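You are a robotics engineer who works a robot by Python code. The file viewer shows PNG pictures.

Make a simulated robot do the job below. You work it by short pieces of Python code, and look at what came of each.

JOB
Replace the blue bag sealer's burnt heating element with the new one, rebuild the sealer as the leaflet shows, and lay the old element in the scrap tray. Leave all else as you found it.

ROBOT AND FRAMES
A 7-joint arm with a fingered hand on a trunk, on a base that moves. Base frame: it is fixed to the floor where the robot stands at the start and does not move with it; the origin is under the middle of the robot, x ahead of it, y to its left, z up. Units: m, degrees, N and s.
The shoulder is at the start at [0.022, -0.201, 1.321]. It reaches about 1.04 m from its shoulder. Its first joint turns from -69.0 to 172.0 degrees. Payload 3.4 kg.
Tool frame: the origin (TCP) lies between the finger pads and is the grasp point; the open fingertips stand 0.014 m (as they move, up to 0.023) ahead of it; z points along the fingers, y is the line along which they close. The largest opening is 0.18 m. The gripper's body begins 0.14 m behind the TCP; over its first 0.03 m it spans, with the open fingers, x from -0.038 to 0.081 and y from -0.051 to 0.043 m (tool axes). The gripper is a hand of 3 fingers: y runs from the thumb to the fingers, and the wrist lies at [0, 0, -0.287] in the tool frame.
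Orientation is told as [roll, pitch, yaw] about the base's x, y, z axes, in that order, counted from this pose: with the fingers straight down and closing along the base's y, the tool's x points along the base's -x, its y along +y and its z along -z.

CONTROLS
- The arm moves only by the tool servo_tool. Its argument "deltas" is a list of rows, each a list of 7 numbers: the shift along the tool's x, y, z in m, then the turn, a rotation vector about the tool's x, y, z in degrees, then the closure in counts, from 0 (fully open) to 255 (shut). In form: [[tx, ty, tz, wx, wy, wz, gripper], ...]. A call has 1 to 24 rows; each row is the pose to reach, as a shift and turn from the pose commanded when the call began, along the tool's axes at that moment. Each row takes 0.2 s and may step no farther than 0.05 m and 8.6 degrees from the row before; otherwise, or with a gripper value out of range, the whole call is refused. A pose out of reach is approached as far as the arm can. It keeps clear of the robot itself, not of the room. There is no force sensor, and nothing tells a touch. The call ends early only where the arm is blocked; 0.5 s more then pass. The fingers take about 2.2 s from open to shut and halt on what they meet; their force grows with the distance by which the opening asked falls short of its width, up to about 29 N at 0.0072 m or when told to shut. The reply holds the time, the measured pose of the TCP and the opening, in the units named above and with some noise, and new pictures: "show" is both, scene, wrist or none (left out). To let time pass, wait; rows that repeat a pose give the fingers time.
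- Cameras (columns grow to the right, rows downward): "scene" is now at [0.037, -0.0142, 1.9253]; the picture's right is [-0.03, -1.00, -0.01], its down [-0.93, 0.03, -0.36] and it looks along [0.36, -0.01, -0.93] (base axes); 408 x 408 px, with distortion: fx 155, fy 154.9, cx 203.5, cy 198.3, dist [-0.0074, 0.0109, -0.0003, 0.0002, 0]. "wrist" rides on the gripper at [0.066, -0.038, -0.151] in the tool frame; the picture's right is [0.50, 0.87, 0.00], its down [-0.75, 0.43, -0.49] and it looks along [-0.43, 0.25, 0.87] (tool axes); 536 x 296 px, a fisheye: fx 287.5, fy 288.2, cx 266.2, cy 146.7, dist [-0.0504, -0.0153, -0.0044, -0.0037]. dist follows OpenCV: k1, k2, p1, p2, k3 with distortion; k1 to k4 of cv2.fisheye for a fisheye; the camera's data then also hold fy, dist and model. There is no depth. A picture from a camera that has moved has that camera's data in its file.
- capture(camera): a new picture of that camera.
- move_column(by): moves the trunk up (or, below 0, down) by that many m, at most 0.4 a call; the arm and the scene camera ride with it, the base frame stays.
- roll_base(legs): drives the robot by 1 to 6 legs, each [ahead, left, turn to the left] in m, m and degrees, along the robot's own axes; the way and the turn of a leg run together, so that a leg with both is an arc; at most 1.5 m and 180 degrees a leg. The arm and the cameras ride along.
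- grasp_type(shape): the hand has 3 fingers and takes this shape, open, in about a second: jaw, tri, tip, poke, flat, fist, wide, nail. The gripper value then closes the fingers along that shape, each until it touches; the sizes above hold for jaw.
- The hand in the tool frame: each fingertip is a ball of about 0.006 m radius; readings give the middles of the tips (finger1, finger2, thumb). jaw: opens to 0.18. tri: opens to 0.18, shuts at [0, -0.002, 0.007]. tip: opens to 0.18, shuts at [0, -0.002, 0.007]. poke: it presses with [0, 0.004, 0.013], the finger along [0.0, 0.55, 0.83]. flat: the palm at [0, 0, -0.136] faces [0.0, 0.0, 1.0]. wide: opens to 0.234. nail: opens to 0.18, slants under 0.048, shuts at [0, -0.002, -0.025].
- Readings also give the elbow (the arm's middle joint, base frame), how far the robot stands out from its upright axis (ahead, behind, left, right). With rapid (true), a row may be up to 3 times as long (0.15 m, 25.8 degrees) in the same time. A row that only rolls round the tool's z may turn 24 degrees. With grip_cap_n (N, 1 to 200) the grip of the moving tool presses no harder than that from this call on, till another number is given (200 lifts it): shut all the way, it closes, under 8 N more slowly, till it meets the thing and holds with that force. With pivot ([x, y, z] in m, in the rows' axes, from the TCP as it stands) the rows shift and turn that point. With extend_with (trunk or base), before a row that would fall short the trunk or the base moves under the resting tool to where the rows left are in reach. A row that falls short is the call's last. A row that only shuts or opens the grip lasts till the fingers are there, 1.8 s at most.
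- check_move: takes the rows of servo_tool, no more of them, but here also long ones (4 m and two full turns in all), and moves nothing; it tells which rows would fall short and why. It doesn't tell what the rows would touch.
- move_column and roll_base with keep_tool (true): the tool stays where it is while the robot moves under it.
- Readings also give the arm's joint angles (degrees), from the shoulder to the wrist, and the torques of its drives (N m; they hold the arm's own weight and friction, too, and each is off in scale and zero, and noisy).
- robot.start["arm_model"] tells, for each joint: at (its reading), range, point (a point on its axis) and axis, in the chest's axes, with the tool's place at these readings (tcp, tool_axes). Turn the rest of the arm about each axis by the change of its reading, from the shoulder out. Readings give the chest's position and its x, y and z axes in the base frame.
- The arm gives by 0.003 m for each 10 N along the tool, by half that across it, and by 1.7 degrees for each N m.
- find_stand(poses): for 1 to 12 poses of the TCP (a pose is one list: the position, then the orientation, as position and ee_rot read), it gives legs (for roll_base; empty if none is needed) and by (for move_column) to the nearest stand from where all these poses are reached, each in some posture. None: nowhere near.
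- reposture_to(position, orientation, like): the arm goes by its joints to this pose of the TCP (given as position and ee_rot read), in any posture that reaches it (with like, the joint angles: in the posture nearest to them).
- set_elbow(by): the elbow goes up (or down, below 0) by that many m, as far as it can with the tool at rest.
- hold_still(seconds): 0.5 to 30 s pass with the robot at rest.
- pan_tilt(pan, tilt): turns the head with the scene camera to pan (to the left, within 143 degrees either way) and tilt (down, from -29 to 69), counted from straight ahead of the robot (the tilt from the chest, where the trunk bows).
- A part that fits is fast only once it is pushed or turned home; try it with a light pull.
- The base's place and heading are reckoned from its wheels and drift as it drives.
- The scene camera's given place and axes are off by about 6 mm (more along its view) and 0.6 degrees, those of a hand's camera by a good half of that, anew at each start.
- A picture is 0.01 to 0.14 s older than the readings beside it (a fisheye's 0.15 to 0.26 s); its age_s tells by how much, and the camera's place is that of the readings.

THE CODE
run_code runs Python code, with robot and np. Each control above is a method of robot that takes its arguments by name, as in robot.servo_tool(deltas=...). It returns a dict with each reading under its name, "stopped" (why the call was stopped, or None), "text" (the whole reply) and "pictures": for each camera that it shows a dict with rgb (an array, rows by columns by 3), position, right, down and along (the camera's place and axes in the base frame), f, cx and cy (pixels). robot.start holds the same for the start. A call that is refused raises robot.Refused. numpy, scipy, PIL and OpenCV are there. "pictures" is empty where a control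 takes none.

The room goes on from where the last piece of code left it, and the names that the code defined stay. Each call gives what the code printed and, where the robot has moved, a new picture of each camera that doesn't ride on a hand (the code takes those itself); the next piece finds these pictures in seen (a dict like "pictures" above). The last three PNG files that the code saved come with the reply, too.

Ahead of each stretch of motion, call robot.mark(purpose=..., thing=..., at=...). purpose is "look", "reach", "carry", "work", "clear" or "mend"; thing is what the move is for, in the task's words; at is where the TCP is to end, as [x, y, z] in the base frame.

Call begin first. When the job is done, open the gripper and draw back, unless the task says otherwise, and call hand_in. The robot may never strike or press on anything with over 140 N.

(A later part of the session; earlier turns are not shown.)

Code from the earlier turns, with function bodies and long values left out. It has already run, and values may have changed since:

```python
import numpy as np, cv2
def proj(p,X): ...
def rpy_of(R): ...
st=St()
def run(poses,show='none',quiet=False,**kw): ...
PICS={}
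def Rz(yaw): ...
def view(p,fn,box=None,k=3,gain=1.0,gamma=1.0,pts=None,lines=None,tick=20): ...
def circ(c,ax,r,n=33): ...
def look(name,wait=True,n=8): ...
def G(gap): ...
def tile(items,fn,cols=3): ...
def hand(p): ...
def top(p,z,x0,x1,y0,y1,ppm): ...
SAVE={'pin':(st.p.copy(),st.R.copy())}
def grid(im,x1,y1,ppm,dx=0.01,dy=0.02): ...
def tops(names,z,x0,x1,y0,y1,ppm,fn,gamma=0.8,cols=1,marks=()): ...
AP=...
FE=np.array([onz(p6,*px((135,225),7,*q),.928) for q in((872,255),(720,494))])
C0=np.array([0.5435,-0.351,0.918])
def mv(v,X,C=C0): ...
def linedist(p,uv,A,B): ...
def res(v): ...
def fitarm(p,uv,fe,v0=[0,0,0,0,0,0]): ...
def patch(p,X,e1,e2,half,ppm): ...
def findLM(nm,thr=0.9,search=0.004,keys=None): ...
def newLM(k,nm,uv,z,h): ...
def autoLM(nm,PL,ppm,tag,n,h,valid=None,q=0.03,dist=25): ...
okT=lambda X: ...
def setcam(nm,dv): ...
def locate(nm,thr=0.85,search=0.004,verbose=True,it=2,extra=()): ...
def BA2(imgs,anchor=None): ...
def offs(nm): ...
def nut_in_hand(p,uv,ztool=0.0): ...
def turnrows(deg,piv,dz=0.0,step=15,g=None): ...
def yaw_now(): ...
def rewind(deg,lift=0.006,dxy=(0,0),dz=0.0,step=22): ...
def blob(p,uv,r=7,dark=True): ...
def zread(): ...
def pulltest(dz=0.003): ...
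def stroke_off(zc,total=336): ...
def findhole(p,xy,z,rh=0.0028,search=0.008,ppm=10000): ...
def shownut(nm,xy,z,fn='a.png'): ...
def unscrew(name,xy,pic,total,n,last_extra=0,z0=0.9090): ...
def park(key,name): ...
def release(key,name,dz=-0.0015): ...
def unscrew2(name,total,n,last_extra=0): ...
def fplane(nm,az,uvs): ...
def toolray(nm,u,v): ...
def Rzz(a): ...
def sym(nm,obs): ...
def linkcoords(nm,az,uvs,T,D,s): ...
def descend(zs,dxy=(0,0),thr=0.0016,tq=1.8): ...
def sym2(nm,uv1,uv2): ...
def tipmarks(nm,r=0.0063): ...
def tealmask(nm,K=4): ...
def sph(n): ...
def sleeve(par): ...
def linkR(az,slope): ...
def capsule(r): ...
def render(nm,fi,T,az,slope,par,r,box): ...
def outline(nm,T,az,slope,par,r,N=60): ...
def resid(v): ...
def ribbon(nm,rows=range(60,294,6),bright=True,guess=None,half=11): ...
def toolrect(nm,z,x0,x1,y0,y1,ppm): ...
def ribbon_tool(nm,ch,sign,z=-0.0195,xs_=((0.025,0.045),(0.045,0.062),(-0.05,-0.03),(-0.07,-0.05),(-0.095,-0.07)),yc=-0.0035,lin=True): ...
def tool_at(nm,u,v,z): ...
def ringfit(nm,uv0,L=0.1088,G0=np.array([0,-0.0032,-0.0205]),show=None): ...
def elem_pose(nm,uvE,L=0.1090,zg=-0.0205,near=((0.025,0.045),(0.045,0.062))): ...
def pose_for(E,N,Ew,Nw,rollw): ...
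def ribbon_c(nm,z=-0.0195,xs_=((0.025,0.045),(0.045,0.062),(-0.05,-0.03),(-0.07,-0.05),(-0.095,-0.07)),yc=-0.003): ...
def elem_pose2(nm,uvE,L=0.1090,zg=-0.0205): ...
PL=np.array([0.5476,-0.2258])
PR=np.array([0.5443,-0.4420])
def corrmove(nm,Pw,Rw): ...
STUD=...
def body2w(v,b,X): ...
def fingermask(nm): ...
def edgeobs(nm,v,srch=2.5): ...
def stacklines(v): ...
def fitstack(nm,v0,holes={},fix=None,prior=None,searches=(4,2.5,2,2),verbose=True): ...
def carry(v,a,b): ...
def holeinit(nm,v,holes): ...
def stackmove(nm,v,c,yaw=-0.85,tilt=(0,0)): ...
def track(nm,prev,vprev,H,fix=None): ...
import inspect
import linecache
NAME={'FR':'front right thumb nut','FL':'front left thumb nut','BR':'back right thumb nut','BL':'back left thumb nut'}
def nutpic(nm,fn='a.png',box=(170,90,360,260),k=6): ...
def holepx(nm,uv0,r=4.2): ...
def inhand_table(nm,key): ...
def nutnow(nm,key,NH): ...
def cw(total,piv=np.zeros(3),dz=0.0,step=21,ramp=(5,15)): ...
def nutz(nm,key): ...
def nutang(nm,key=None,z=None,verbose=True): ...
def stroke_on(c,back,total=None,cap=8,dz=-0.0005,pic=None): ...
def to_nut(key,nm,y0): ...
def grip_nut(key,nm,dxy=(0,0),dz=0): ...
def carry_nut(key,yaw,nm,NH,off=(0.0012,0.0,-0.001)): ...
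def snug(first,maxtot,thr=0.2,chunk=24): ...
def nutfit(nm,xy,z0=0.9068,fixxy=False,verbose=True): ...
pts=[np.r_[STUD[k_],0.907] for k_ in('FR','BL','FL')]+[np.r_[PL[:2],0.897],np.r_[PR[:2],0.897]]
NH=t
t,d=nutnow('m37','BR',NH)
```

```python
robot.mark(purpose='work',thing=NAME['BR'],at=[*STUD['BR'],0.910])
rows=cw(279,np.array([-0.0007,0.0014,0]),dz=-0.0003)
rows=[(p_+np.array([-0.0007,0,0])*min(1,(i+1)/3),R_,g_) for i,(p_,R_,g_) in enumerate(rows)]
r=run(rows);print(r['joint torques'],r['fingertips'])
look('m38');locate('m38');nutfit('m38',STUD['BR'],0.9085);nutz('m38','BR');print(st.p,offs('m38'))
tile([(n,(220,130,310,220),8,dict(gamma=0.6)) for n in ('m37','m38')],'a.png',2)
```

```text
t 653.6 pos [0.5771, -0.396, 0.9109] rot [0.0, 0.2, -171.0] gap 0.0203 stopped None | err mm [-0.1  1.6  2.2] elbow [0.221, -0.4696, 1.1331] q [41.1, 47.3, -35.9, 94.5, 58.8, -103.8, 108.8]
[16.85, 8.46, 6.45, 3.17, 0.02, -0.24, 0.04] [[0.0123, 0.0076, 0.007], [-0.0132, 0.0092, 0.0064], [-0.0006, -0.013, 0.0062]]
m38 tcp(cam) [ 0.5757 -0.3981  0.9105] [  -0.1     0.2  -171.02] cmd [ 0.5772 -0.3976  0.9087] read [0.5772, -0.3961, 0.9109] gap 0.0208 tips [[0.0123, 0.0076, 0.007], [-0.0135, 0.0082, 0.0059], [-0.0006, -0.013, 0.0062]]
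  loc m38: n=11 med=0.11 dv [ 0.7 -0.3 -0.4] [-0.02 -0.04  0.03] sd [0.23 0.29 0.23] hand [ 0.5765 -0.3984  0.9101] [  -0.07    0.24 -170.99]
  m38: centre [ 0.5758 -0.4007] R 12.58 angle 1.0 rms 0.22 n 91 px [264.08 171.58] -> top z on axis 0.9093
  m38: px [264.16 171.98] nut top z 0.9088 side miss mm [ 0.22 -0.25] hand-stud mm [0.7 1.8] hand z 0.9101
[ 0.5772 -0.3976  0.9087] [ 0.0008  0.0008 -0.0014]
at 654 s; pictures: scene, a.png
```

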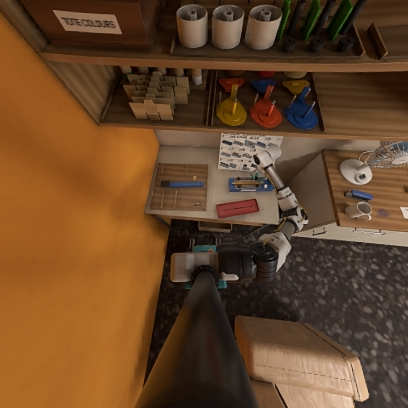

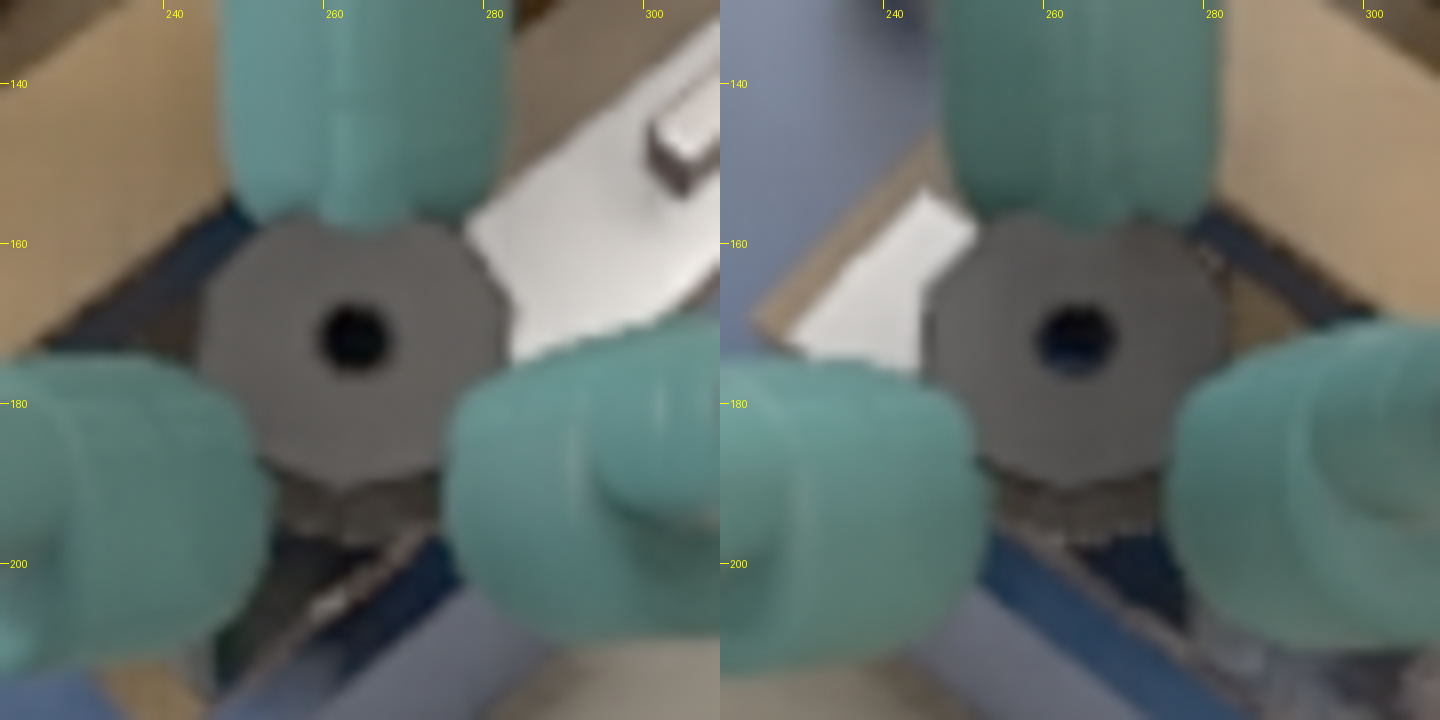

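```python
cBR=np.array([0.5767,-0.3993,0.9092])
for i in range(3):
    r=stroke_on(cBR+[0,0,-0.0002*i],276,pic=f'm39{i}')
    if r['stopped'] or r['joint torques'][6]>0.13: break
if not r['stopped']:
    r=stroke_on(cBR,246,96,cap=13,dz=-0.0002,pic='m393')
    tot=snug(96,240,thr=0.23)
look('m40');locate('m40');print(tot,st.last['joint torques'])
for n in ('m390','m391','m392','m393'):
    if n in PICS: locate(n,verbose=False);nutfit(n,STUD['BR'])
nutfit('m40',STUD['BR'])
tile([(n,(220,130,310,220),3.5,dict(gamma=0.6)) for n in ('m390','m391','m392','m393','m40') if n in PICS],'a.png',5)
```

```text
grip [[0.0124, 0.0083, 0.0068], [-0.0148, 0.0083, 0.0071], [0.0002, -0.0166, 0.0068]] [18.44, 7.34, 9.68, 1.29, -0.76, -0.18, 0.01]
m390 tcp(cam) [ 0.5771 -0.4016  0.9095] [  0.    -0.11 105.01] cmd [ 0.5767 -0.3993  0.9092] read [0.5773, -0.3995, 0.9088] gap 0.0217 tips [[0.0124, 0.0083, 0.0068], [-0.0148, 0.0083, 0.0071], [0.0002, -0.0166, 0.0068]]
  m390: facet angle 35.0 (rms 0.15 mm, n=119)
t 663.4 pos [0.5782, -0.3997, 0.9077] rot [-0.1, 0.3, -171.1] gap 0.0193 stopped None | err mm [ 1.5 -0.4 -1. ] elbow [0.2205, -0.4725, 1.1339] q [40.8, 47.6, -35.9, 94.4, 58.9, -103.2, 108.8]
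  end  [[0.012, 0.0055, 0.0073], [-0.0104, 0.0073, 0.0056], [0.0001, -0.0138, 0.0057]] [16.65, 10.95, 7.8, 3.19, -0.31, -1.1, 0.03]
  grip [[0.0147, 0.0082, 0.0073], [-0.014, 0.0081, 0.0075], [0.0002, -0.0174, 0.0072]] [18.55, 8.36, 9.28, 1.78, -0.67, -0.32, 0.04]
m391 tcp(cam) [ 0.5769 -0.4003  0.909 ] [  0.09  -0.03 105.15] cmd [ 0.5767 -0.3993  0.909 ] read [0.5761, -0.3986, 0.9103] gap 0.0216 tips [[0.0147, 0.0082, 0.0073], [-0.014, 0.0081, 0.0075], [0.0002, -0.0174, 0.0072]]
  m391: facet angle 11.0 (rms 0.15 mm, n=109)
t 673.3 pos [0.5758, -0.3982, 0.9086] rot [0.0, 0.0, -171.2] gap 0.0186 stopped None | err mm [-0.9  1.1  0.1] elbow [0.2197, -0.4714, 1.1286] q [40.4, 46.9, -34.9, 94.5, 58.2, -104.3, 108.5]
  end  [[0.0126, 0.0068, 0.0063], [-0.0107, 0.007, 0.0059], [-0.0006, -0.013, 0.0061]] [17.65, 10.06, 8.54, 3.12, -0.59, -0.92, 0.07]
  grip [[0.0132, 0.0075, 0.0071], [-0.0133, 0.0071, 0.0071], [0.0002, -0.0143, 0.0065]] [19.4, 8.18, 9.92, 2.14, -0.74, -0.18, -0.01]
m392 tcp(cam) [ 0.5754 -0.4011  0.9081] [ -0.29  -0.09 104.79] cmd [ 0.5767 -0.3993  0.9088] read [0.5754, -0.3994, 0.9079] gap 0.0179 tips [[0.0132, 0.0075, 0.0071], [-0.0133, 0.0071, 0.0071], [0.0002, -0.0143, 0.0065]]
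  m392: facet angle 19.5 (rms 0.14 mm, n=90)
t 683.5 pos [0.5762, -0.399, 0.9098] rot [0.0, -0.1, -171.1] gap 0.0166 stopped None | err mm [-0.5  0.3  1.5] elbow [0.2219, -0.4688, 1.1297] q [40.6, 46.8, -35.0, 94.2, 58.2, -104.3, 108.3]
  end  [[0.0125, 0.0076, 0.0066], [-0.0099, 0.0069, 0.0069], [0.0001, -0.0132, 0.007]] [20.35, 8.72, 9.18, 4.75, -0.56, -0.07, 0.08]
  grip [[0.0131, 0.0079, 0.007], [-0.0146, 0.0068, 0.0072], [0.0003, -0.0166, 0.0071]] [18.01, 7.55, 9.5, 1.26, -0.75, -0.09, -0.01]
m393 tcp(cam) [ 0.5774 -0.4012  0.9108] [-0.19 -0.03 74.71] cmd [ 0.5767 -0.3993  0.9092] read [0.5769, -0.3995, 0.9099] gap 0.0212 tips [[0.0131, 0.0079, 0.007], [-0.0146, 0.0068, 0.0072], [0.0003, -0.0166, 0.0071]]
  m393: facet angle 4.5 (rms 0.24 mm, n=129)
t 691.9 pos [0.5761, -0.3985, 0.9101] rot [0.0, -0.1, -21.1] gap 0.0218 stopped None | err mm [-0.6  0.8  1.1] elbow [0.2253, -0.5021, 1.1837] q [50.9, 54.8, -53.2, 95.3, 68.3, -94.6, -36.5]
  end  [[0.0131, 0.0079, 0.007], [-0.0146, 0.0068, 0.0072], [0.0003, -0.0166, 0.0071]] [18.39, 6.6, 9.57, 2.55, -0.36, 0.5, 0.11]
   120 [19.07, 7.76, 9.84, 1.79, -1.06, 0.71, 0.11] 0.0226
   144 [18.05, 7.96, 9.47, 2.78, -0.82, 0.41, 0.18] 0.0227
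   168 [18.98, 9.49, 9.7, 2.63, -1.18, 0.14, 0.24] 0.0219
m40 tcp(cam) [ 0.5746 -0.3998  0.9086] [ -0.13   0.2  -92.63] cmd [ 0.5767 -0.3993  0.909 ] read [0.5749, -0.3993, 0.9094] gap 0.0221 tips [[0.0145, 0.0065, 0.0069], [-0.0123, 0.0105, 0.0075], [0.0002, -0.0143, 0.0063]]
  loc m40: n=13 med=0.28 dv [ 0.1 -0.8  0.3] [ 0.03 -0.06 -0.07] sd [0.27 0.18 0.22] hand [ 0.5747 -0.4006  0.9089] [ -0.08   0.23 -92.7 ]
168 [19.43, 10.13, 9.6, 2.33, -1.12, 0.16, 0.2]
  m390: centre [ 0.575  -0.3993] R 12.59 angle 34.0 rms 0.17 n 119 px [267.82 174.18] -> top z on axis 0.9093
  m391: centre [ 0.5752 -0.3996] R 12.56 angle 23.0 rms 0.16 n 107 px [265.97 174.39] -> top z on axis 0.9086
  m392: centre [ 0.5753 -0.3998] R 12.49 angle 13.0 rms 0.15 n 90 px [267.52 174.48] -> top z on axis 0.9082
  m393: centre [ 0.5753 -0.3997] R 12.65 angle 34.0 rms 0.23 n 122 px [265.5  175.46] -> top z on axis 0.9081
  m40: centre [ 0.5761 -0.4005] R 12.64 angle 23.0 rms 0.17 n 97 px [264.34 174.1 ] -> top z on axis 0.9078
at 696 s; pictures: scene, a.png
```

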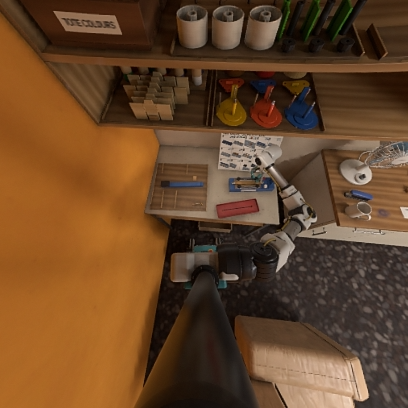

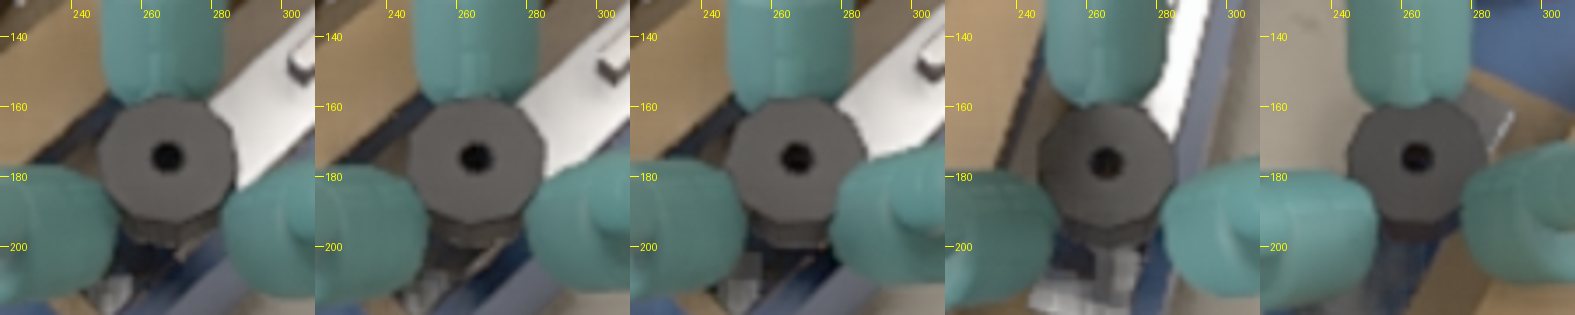

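```python
r=run(cw(22,ramp=(8,),step=8),quiet=True);print(r['joint torques'])
rise=pulltest(0.003);print(st.last['joint torques'])
robot.mark(purpose='clear',thing=NAME['BR'],at=[*STUD['BR'],0.95])
run([(st.p+[0,0,0.0015],st.R,G(0.030)),(st.p+[0,0,0.002],st.R,G(0.030))],quiet=True)
look('m41',wait=False);locate('m41');nutfit('m41',STUD['BR'])
view('m41','a.png',k=3,gamma=0.8)
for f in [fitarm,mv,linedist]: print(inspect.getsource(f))
print(AP,SAVE)
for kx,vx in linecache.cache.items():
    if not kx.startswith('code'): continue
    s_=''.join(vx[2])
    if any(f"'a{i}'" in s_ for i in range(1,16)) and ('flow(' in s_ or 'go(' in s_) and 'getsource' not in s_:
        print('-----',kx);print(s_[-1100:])
```

```text
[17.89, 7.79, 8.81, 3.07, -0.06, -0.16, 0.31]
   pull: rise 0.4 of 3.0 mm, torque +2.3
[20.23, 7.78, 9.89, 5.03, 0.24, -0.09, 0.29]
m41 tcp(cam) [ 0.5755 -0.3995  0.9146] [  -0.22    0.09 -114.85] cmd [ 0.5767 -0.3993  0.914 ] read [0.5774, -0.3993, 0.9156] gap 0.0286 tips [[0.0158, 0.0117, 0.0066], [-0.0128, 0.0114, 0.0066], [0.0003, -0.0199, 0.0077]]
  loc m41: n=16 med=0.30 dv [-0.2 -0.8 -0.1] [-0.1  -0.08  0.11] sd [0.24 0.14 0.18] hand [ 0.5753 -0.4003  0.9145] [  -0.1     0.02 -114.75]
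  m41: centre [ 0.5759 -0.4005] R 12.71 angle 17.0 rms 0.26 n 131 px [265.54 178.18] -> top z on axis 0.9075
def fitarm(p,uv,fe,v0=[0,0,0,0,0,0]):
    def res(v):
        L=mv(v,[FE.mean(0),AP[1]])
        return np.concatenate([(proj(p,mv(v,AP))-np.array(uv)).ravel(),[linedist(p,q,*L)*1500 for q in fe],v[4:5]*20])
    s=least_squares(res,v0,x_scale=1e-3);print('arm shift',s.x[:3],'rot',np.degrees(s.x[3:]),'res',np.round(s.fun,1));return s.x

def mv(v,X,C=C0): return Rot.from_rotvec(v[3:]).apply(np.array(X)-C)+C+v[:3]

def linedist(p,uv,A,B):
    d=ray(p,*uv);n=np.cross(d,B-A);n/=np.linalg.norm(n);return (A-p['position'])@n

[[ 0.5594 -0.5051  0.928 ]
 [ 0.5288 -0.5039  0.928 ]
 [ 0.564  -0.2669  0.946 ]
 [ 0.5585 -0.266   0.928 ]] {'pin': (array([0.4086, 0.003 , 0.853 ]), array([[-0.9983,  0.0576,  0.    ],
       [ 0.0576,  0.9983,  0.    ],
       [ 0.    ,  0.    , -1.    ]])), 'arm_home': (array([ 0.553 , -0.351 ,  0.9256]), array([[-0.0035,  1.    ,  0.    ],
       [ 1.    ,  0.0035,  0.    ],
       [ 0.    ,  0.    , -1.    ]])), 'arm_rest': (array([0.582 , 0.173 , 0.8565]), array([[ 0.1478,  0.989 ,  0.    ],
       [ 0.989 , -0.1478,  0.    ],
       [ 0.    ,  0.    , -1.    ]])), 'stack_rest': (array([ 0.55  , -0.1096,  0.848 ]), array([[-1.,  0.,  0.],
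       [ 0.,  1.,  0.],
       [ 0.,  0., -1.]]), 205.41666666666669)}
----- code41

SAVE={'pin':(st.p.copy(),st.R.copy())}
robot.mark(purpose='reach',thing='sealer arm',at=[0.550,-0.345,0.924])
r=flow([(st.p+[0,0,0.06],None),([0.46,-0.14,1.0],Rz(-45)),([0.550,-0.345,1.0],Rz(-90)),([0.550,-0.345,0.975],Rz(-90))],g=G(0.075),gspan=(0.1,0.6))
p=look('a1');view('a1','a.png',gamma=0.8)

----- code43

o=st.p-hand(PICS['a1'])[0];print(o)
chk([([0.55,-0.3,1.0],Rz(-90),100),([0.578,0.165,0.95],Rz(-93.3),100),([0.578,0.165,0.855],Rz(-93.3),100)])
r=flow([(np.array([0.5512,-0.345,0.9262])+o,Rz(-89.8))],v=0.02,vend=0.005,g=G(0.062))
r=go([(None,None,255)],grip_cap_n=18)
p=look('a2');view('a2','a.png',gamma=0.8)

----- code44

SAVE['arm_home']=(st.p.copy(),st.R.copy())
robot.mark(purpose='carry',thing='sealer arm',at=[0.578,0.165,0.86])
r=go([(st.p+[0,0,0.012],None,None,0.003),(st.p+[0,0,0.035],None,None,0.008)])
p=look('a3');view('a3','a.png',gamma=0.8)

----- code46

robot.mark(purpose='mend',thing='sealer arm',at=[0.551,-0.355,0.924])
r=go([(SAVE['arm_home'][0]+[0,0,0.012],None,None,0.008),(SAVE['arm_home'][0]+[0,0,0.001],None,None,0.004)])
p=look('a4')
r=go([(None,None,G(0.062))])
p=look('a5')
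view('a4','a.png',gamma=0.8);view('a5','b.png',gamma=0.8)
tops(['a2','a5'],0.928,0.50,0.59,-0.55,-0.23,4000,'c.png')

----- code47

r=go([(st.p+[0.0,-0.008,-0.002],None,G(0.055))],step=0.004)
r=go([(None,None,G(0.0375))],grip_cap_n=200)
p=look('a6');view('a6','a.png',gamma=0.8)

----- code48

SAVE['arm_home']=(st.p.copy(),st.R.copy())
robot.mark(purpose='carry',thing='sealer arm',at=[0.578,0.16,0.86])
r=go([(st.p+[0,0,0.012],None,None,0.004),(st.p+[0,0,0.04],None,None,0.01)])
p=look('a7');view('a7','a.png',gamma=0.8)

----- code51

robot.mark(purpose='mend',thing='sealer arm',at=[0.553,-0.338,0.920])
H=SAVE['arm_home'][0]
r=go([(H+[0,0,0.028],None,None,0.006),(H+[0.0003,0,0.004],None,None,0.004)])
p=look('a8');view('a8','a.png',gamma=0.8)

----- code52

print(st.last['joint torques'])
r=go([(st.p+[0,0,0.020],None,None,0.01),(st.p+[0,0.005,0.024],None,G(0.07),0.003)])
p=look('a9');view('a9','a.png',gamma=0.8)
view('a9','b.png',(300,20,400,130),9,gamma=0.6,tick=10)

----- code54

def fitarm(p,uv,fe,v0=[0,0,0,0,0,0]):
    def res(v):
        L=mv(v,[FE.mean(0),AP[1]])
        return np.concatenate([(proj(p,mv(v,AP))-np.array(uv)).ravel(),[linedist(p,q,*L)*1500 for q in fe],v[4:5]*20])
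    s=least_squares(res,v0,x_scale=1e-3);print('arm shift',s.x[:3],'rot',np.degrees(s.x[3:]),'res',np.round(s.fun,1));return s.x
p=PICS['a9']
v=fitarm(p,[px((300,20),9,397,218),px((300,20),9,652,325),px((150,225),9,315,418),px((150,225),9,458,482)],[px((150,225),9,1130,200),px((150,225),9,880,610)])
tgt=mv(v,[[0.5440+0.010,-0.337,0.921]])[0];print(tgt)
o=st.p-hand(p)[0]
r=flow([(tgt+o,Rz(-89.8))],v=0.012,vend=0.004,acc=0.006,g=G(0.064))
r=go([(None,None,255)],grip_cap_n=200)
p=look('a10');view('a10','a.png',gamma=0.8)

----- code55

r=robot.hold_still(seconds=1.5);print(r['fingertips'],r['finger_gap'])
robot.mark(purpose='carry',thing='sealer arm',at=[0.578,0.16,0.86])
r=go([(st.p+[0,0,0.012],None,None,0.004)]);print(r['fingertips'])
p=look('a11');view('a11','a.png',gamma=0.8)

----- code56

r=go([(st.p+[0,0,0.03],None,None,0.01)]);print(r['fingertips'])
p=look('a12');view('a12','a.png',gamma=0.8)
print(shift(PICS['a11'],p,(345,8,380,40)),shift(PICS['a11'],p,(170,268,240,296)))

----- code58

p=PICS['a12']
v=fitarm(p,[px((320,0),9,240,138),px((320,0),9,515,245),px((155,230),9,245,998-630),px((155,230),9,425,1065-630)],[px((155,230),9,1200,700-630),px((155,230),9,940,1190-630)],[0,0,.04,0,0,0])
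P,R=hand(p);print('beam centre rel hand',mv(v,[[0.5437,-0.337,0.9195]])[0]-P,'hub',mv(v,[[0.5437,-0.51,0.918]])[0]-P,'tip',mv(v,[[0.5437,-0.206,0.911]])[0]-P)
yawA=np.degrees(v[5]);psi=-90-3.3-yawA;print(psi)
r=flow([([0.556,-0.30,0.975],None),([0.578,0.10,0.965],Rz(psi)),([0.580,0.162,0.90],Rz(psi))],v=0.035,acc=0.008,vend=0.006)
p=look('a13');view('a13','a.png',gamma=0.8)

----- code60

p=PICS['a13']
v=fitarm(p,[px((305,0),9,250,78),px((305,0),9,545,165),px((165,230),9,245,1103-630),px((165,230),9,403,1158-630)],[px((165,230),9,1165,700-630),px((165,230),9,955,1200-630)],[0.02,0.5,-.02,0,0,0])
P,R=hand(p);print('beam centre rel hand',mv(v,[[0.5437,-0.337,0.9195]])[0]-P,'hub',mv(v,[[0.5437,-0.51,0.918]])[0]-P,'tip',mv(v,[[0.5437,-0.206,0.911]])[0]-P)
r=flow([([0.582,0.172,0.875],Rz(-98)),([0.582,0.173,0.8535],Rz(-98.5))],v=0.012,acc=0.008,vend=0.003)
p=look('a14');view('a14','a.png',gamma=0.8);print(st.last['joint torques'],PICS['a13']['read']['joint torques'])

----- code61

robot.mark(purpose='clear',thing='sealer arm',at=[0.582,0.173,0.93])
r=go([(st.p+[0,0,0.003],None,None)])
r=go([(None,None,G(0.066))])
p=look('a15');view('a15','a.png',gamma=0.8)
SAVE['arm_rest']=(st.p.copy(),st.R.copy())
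at 699 s; pictures: scene, a.png
```

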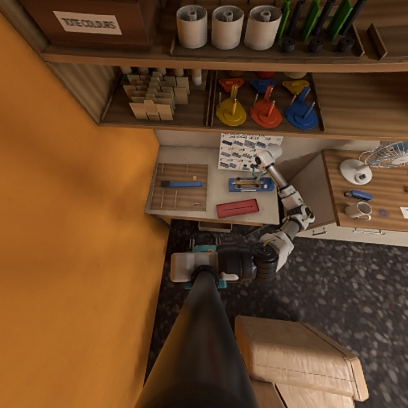

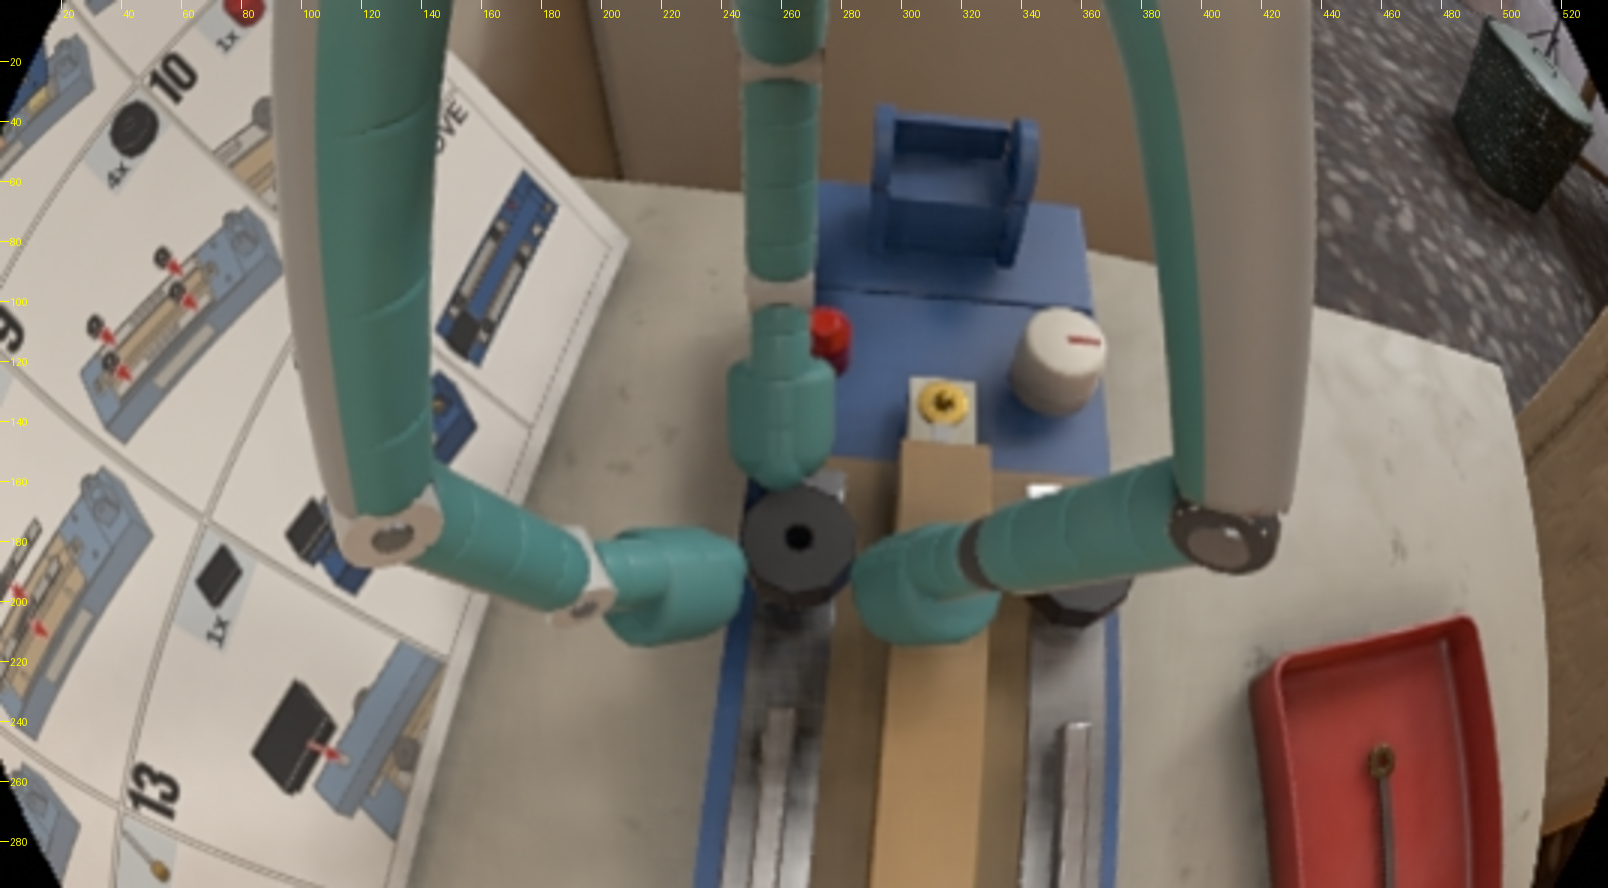

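```python
tile([(n,None,1.5,dict(gamma=0.75,tick=40)) for n in ('a1','a2','a3','a5','a8','a9')],'a.png',2)
tile([(n,None,1.5,dict(gamma=0.75,tick=40)) for n in ('a10','a11','a12','a13','a14','a15')],'b.png',2)
for n in [f'a{i}' for i in range(1,16)]:
    P,R=hand(PICS[n]);print(n,P,np.round(rpy_of(R),1),PICS[n]['read']['fingertips'],PICS[n]['read']['finger_gap'])
print(FE,C0)
```

```text
a1 [ 0.5486 -0.347   0.9749] [ -0.1  -0.2 -90. ] [[0.0386, 0.0222, 0.0075], [-0.0381, 0.0226, 0.0072], [0.0002, -0.043, 0.0069]] 0.0745
a2 [ 0.5509 -0.3443  0.9254] [ -0.1  -0.1 -90. ] [[0.0172, 0.0132, 0.0092], [-0.0258, 0.0154, 0.0067], [0.0002, -0.0284, 0.0064]] 0.0402
a3 [ 0.5516 -0.3428  0.9609] [  0.1   0.1 -89.7] [[0.0009, 0.0103, 0.0039], [-0.0095, 0.0107, 0.0024], [-0.0004, -0.0281, 0.007]] 0.0323
a4 [ 0.5509 -0.3436  0.929 ] [ -0.   -0.  -89.7] [[0.0009, 0.0103, 0.0039], [-0.0077, 0.0112, 0.0027], [-0.0004, -0.0281, 0.007]] 0.0328
a5 [ 0.5508 -0.3438  0.9273] [ -0.   -0.  -89.9] [[0.0326, 0.0193, 0.0071], [-0.0312, 0.0196, 0.0062], [0.0004, -0.0378, 0.0076]] 0.0632
a6 [ 0.5516 -0.3512  0.9255] [ -0.    0.2 -89.9] [[0.0167, 0.0107, 0.0054], [-0.0177, 0.0109, 0.0051], [0.0001, -0.028, 0.0059]] 0.0416
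a7 [ 0.5516 -0.3518  0.9658] [ -0.1  -0.  -89.8] [[0.014, 0.0127, 0.0055], [-0.0127, 0.0107, 0.0039], [0.0, -0.027, 0.0069]] 0.039
a8 [ 0.5509 -0.3511  0.9426] [ -0.6  -0.1 -89.8] [[0.0209, 0.013, 0.0076], [-0.0224, 0.0126, 0.0068], [0.0006, -0.0264, 0.0077]] 0.0369
a9 [ 0.5528 -0.3475  0.954 ] [ -0.1   0.  -89.9] [[0.0353, 0.0207, 0.007], [-0.0366, 0.021, 0.0076], [0.0007, -0.0422, 0.0075]] 0.07
a10 [ 0.554  -0.343   0.9255] [ -0.    0.2 -89.9] [[0.0117, 0.0098, 0.0083], [-0.017, 0.01, 0.0073], [-0.0001, -0.0329, 0.0072]] 0.0378
a11 [ 0.5552 -0.3424  0.9353] [ -0.    0.1 -89.9] [[0.0003, 0.0066, 0.0058], [-0.0045, 0.0074, 0.0034], [0.0004, -0.0317, 0.0058]] 0.0322
a12 [ 0.5541 -0.342   0.9674] [  0.1   0.  -89.9] [[0.0029, 0.0053, 0.0073], [-0.0036, 0.0061, 0.0027], [0.0004, -0.033, 0.0052]] 0.0331
a13 [0.5787 0.1592 0.9005] [ -0.    0.2 -95.9] [[0.0055, 0.0048, 0.0079], [0.0002, 0.006, 0.0032], [0.0004, -0.033, 0.0052]] 0.0318
a14 [0.5825 0.1723 0.8575] [ -0.2   0.1 -98.4] [[0.0055, 0.0048, 0.0079], [0.0003, 0.006, 0.0017], [0.0004, -0.033, 0.0052]] 0.0319
a15 [0.5823 0.172  0.8558] [ -0.1  -0.1 -98.6] [[0.0342, 0.0198, 0.0069], [-0.0338, 0.0197, 0.0074], [0.0009, -0.0395, 0.0067]] 0.0669
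[[ 0.5285 -0.3032  0.928 ]
 [ 0.5287 -0.2806  0.928 ]] [ 0.5435 -0.351   0.918 ]
at 699 s; pictures: a.png, b.png
```

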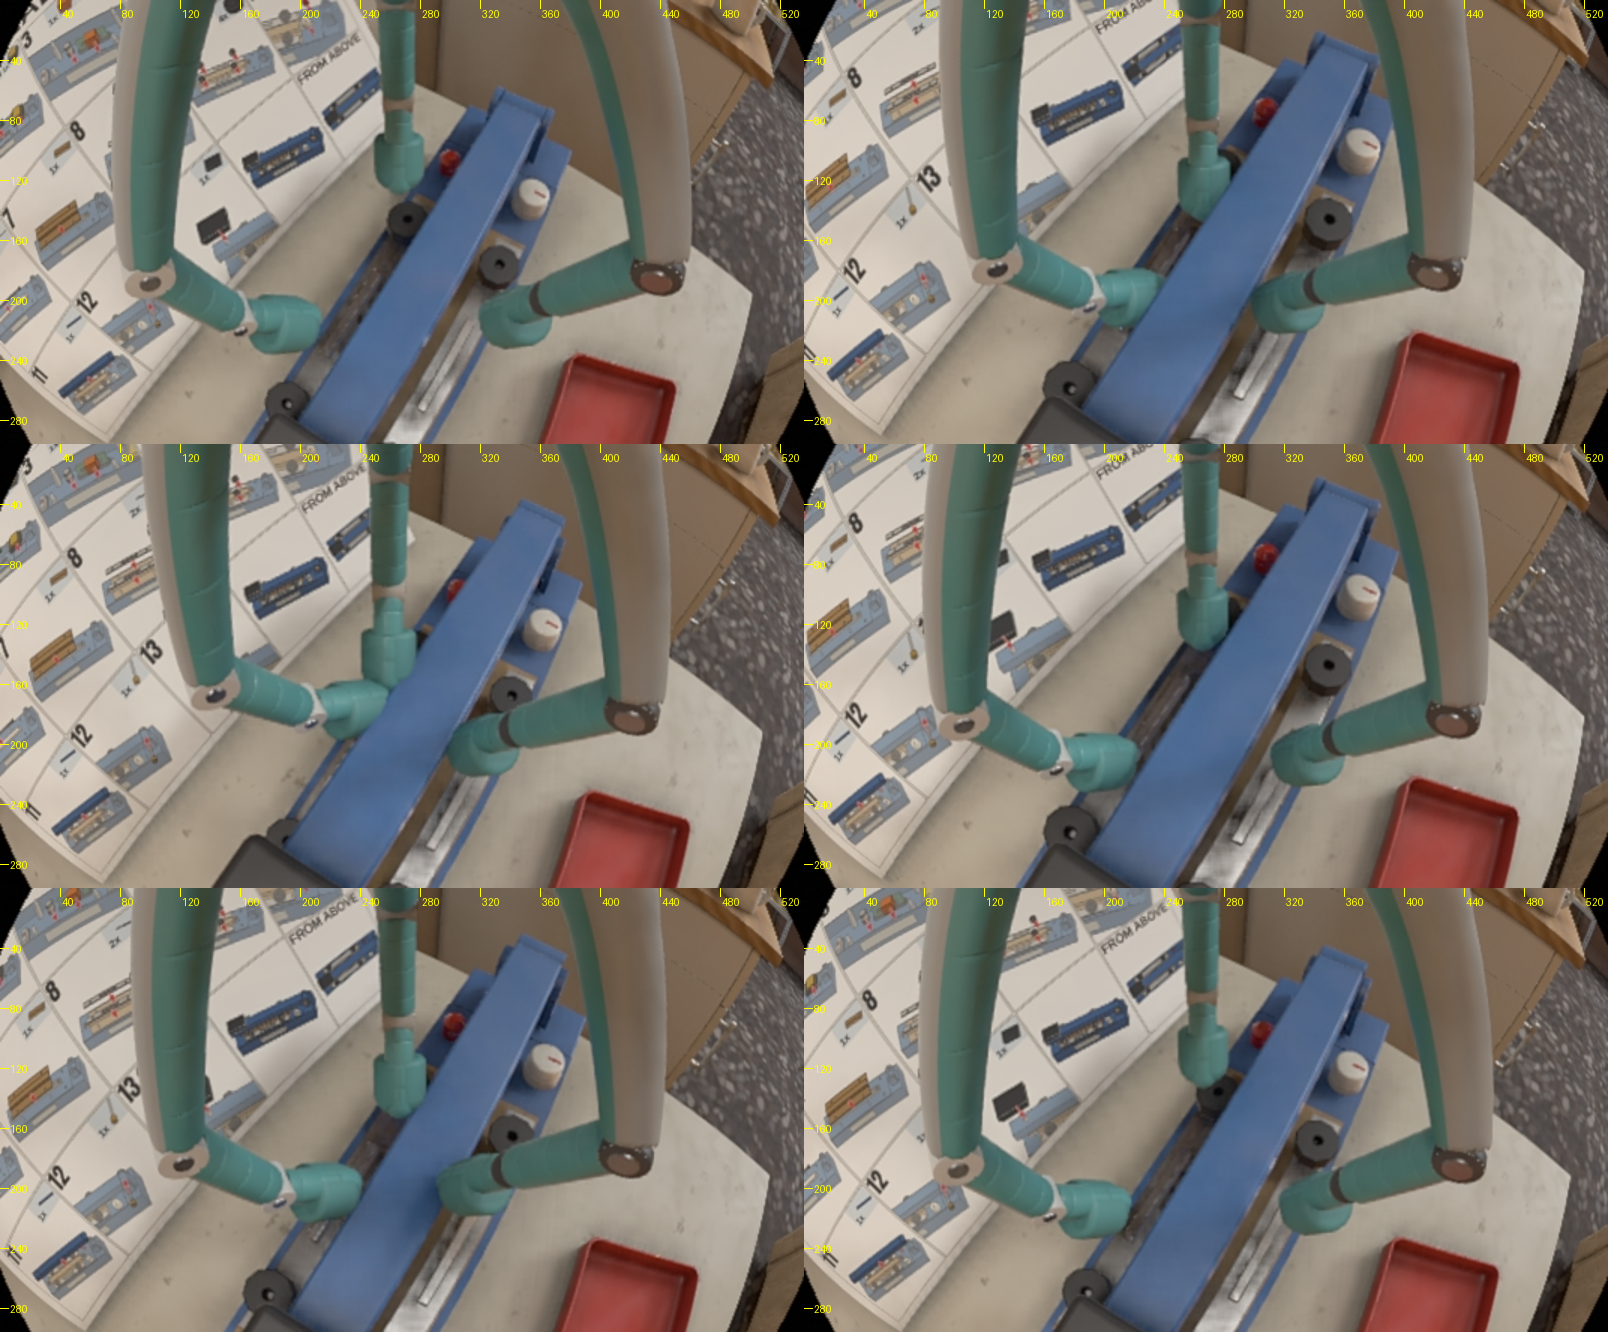

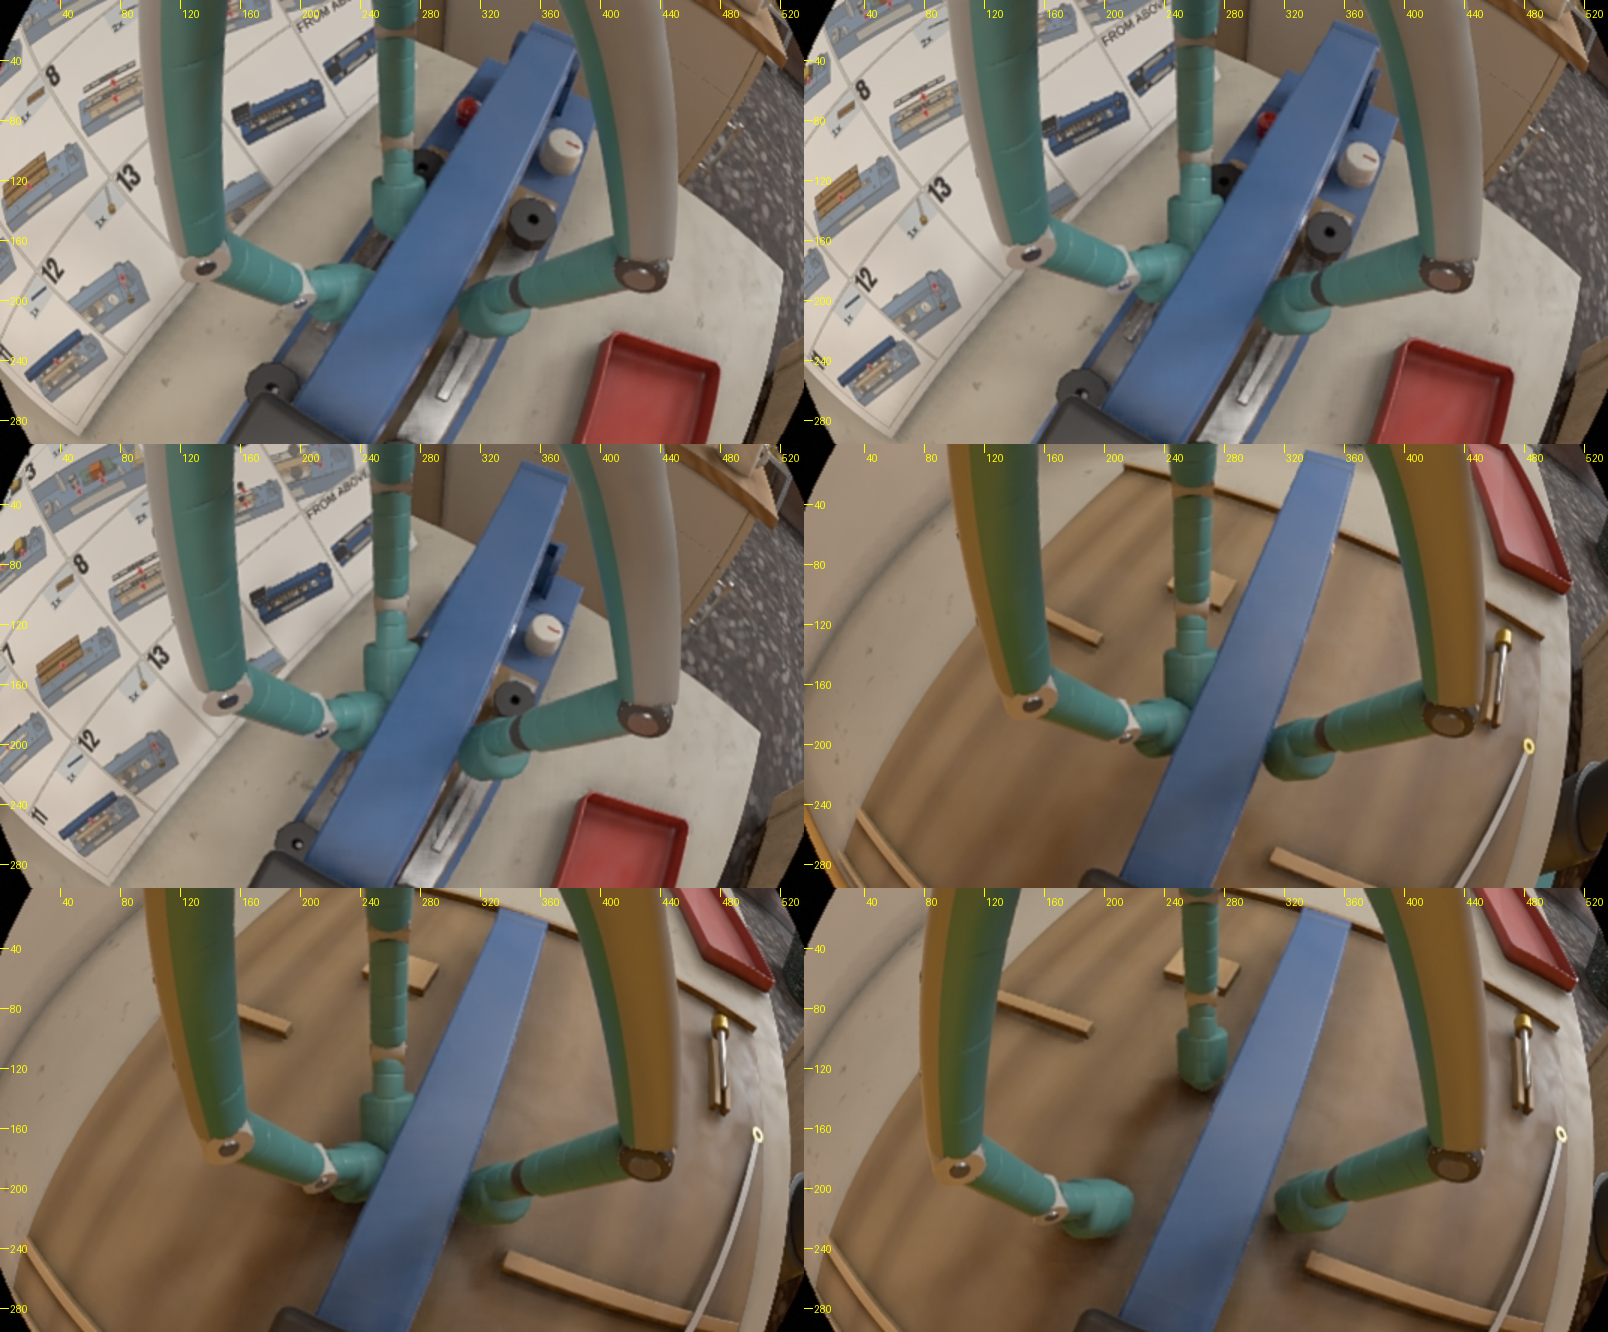

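```python
def hinge_lines(c=(0.5432,-0.5093,0.9185),wo=0.0215,wi=0.0163,Rc=0.0143,rh=0.0030,yaw=-0.85):
    ax=Rzz(yaw)@np.array([1.,0,0]);c=np.array(c);L=[]
    for s in(-wo,-wi,wi,wo): L+= [circ(c+ax*s,ax,Rc),circ(c+ax*s,ax,rh)]
    return L
def boxaround(nm,X,h=34):
    u,v=proj(PICS[nm],X)[0];u=int(np.clip(u,h,536-h));v=int(np.clip(v,h,296-h));return (u-h,v-h,u+h,v+h)
HC=np.array([0.5432,-0.5093,0.9185])
vis=[]
for n,p_ in PICS.items():
    if p_.get('model')!='fisheye' or not n.startswith(('m','rel','n2','n3')): continue
    u,v=proj(p_,HC)[0];dd=HC-p_['position']
    if 25<u<511 and 25<v<271 and dd@p_['along']>0 and not(85<u<150 and v<200) and not (380<u<440 and v<200): vis.append(n);print(n,round(u),round(v),np.round(dd,3))
```

```text
n20 504 64 [ 0.206  0.017 -0.089]
n24 114 246 [-0.038 -0.102 -0.176]
n25 89 208 [-0.04  -0.116 -0.149]
n28 469 75 [ 0.146  0.026 -0.088]
relFR 473 72 [ 0.147  0.025 -0.084]
n29 193 79 [-0.088 -0.158 -0.175]
n30 101 232 [-0.089 -0.061 -0.153]
n31 104 236 [-0.089 -0.063 -0.158]
m1 472 76 [ 0.147  0.025 -0.087]
m2 470 78 [ 0.146  0.025 -0.089]
m7 94 204 [-0.044 -0.112 -0.149]
m8 93 203 [-0.044 -0.112 -0.149]
m9 92 204 [-0.043 -0.113 -0.148]
m10 92 203 [-0.043 -0.113 -0.147]
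m11 305 45 [ 0.068 -0.172 -0.149]
m12 248 42 [ 0.04  -0.18  -0.149]
m13 182 62 [ 0.005 -0.177 -0.149]
m14 183 62 [ 0.004 -0.177 -0.15 ]
m15 182 64 [ 0.005 -0.177 -0.153]
m23 496 91 [ 0.031 -0.27  -0.15 ]
m24 493 92 [ 0.03  -0.27  -0.153]
m25 501 62 [ 0.205  0.02  -0.089]
m26 503 61 [ 0.21  0.02 -0.09]
m35 107 235 [-0.09  -0.063 -0.163]
m36 106 240 [-0.088 -0.061 -0.16 ]
m37 97 235 [-0.09  -0.062 -0.15 ]
m38 184 58 [-0.088 -0.158 -0.15 ]
m390 100 247 [-0.084 -0.059 -0.149]
m391 99 247 [-0.085 -0.06  -0.149]
m392 99 248 [-0.083 -0.059 -0.148]
m40 367 68 [ 0.003 -0.172 -0.149]
m41 317 51 [-0.024 -0.181 -0.154]
at 699 s; pictures: none, as the robot has not moved
```

```python
names_h=['m1','m7','m37','m38','m40','m41']
tile([(n,boxaround(n,HC,42),6.3,dict(gamma=0.6)) for n in names_h],'a.png',3)
tile([(n,boxaround(n,HC,42),6.3,dict(gamma=0.6,lines=hinge_lines())) for n in names_h],'b.png',3)
for n in names_h: print(n,boxaround(n,HC,42))
```

```text
m1 (430, 33, 514, 117)
m7 (51, 161, 135, 245)
m37 (54, 192, 138, 276)
m38 (142, 16, 226, 100)
m40 (324, 25, 408, 109)
m41 (275, 9, 359, 93)
at 699 s; pictures: a.png, b.png
```

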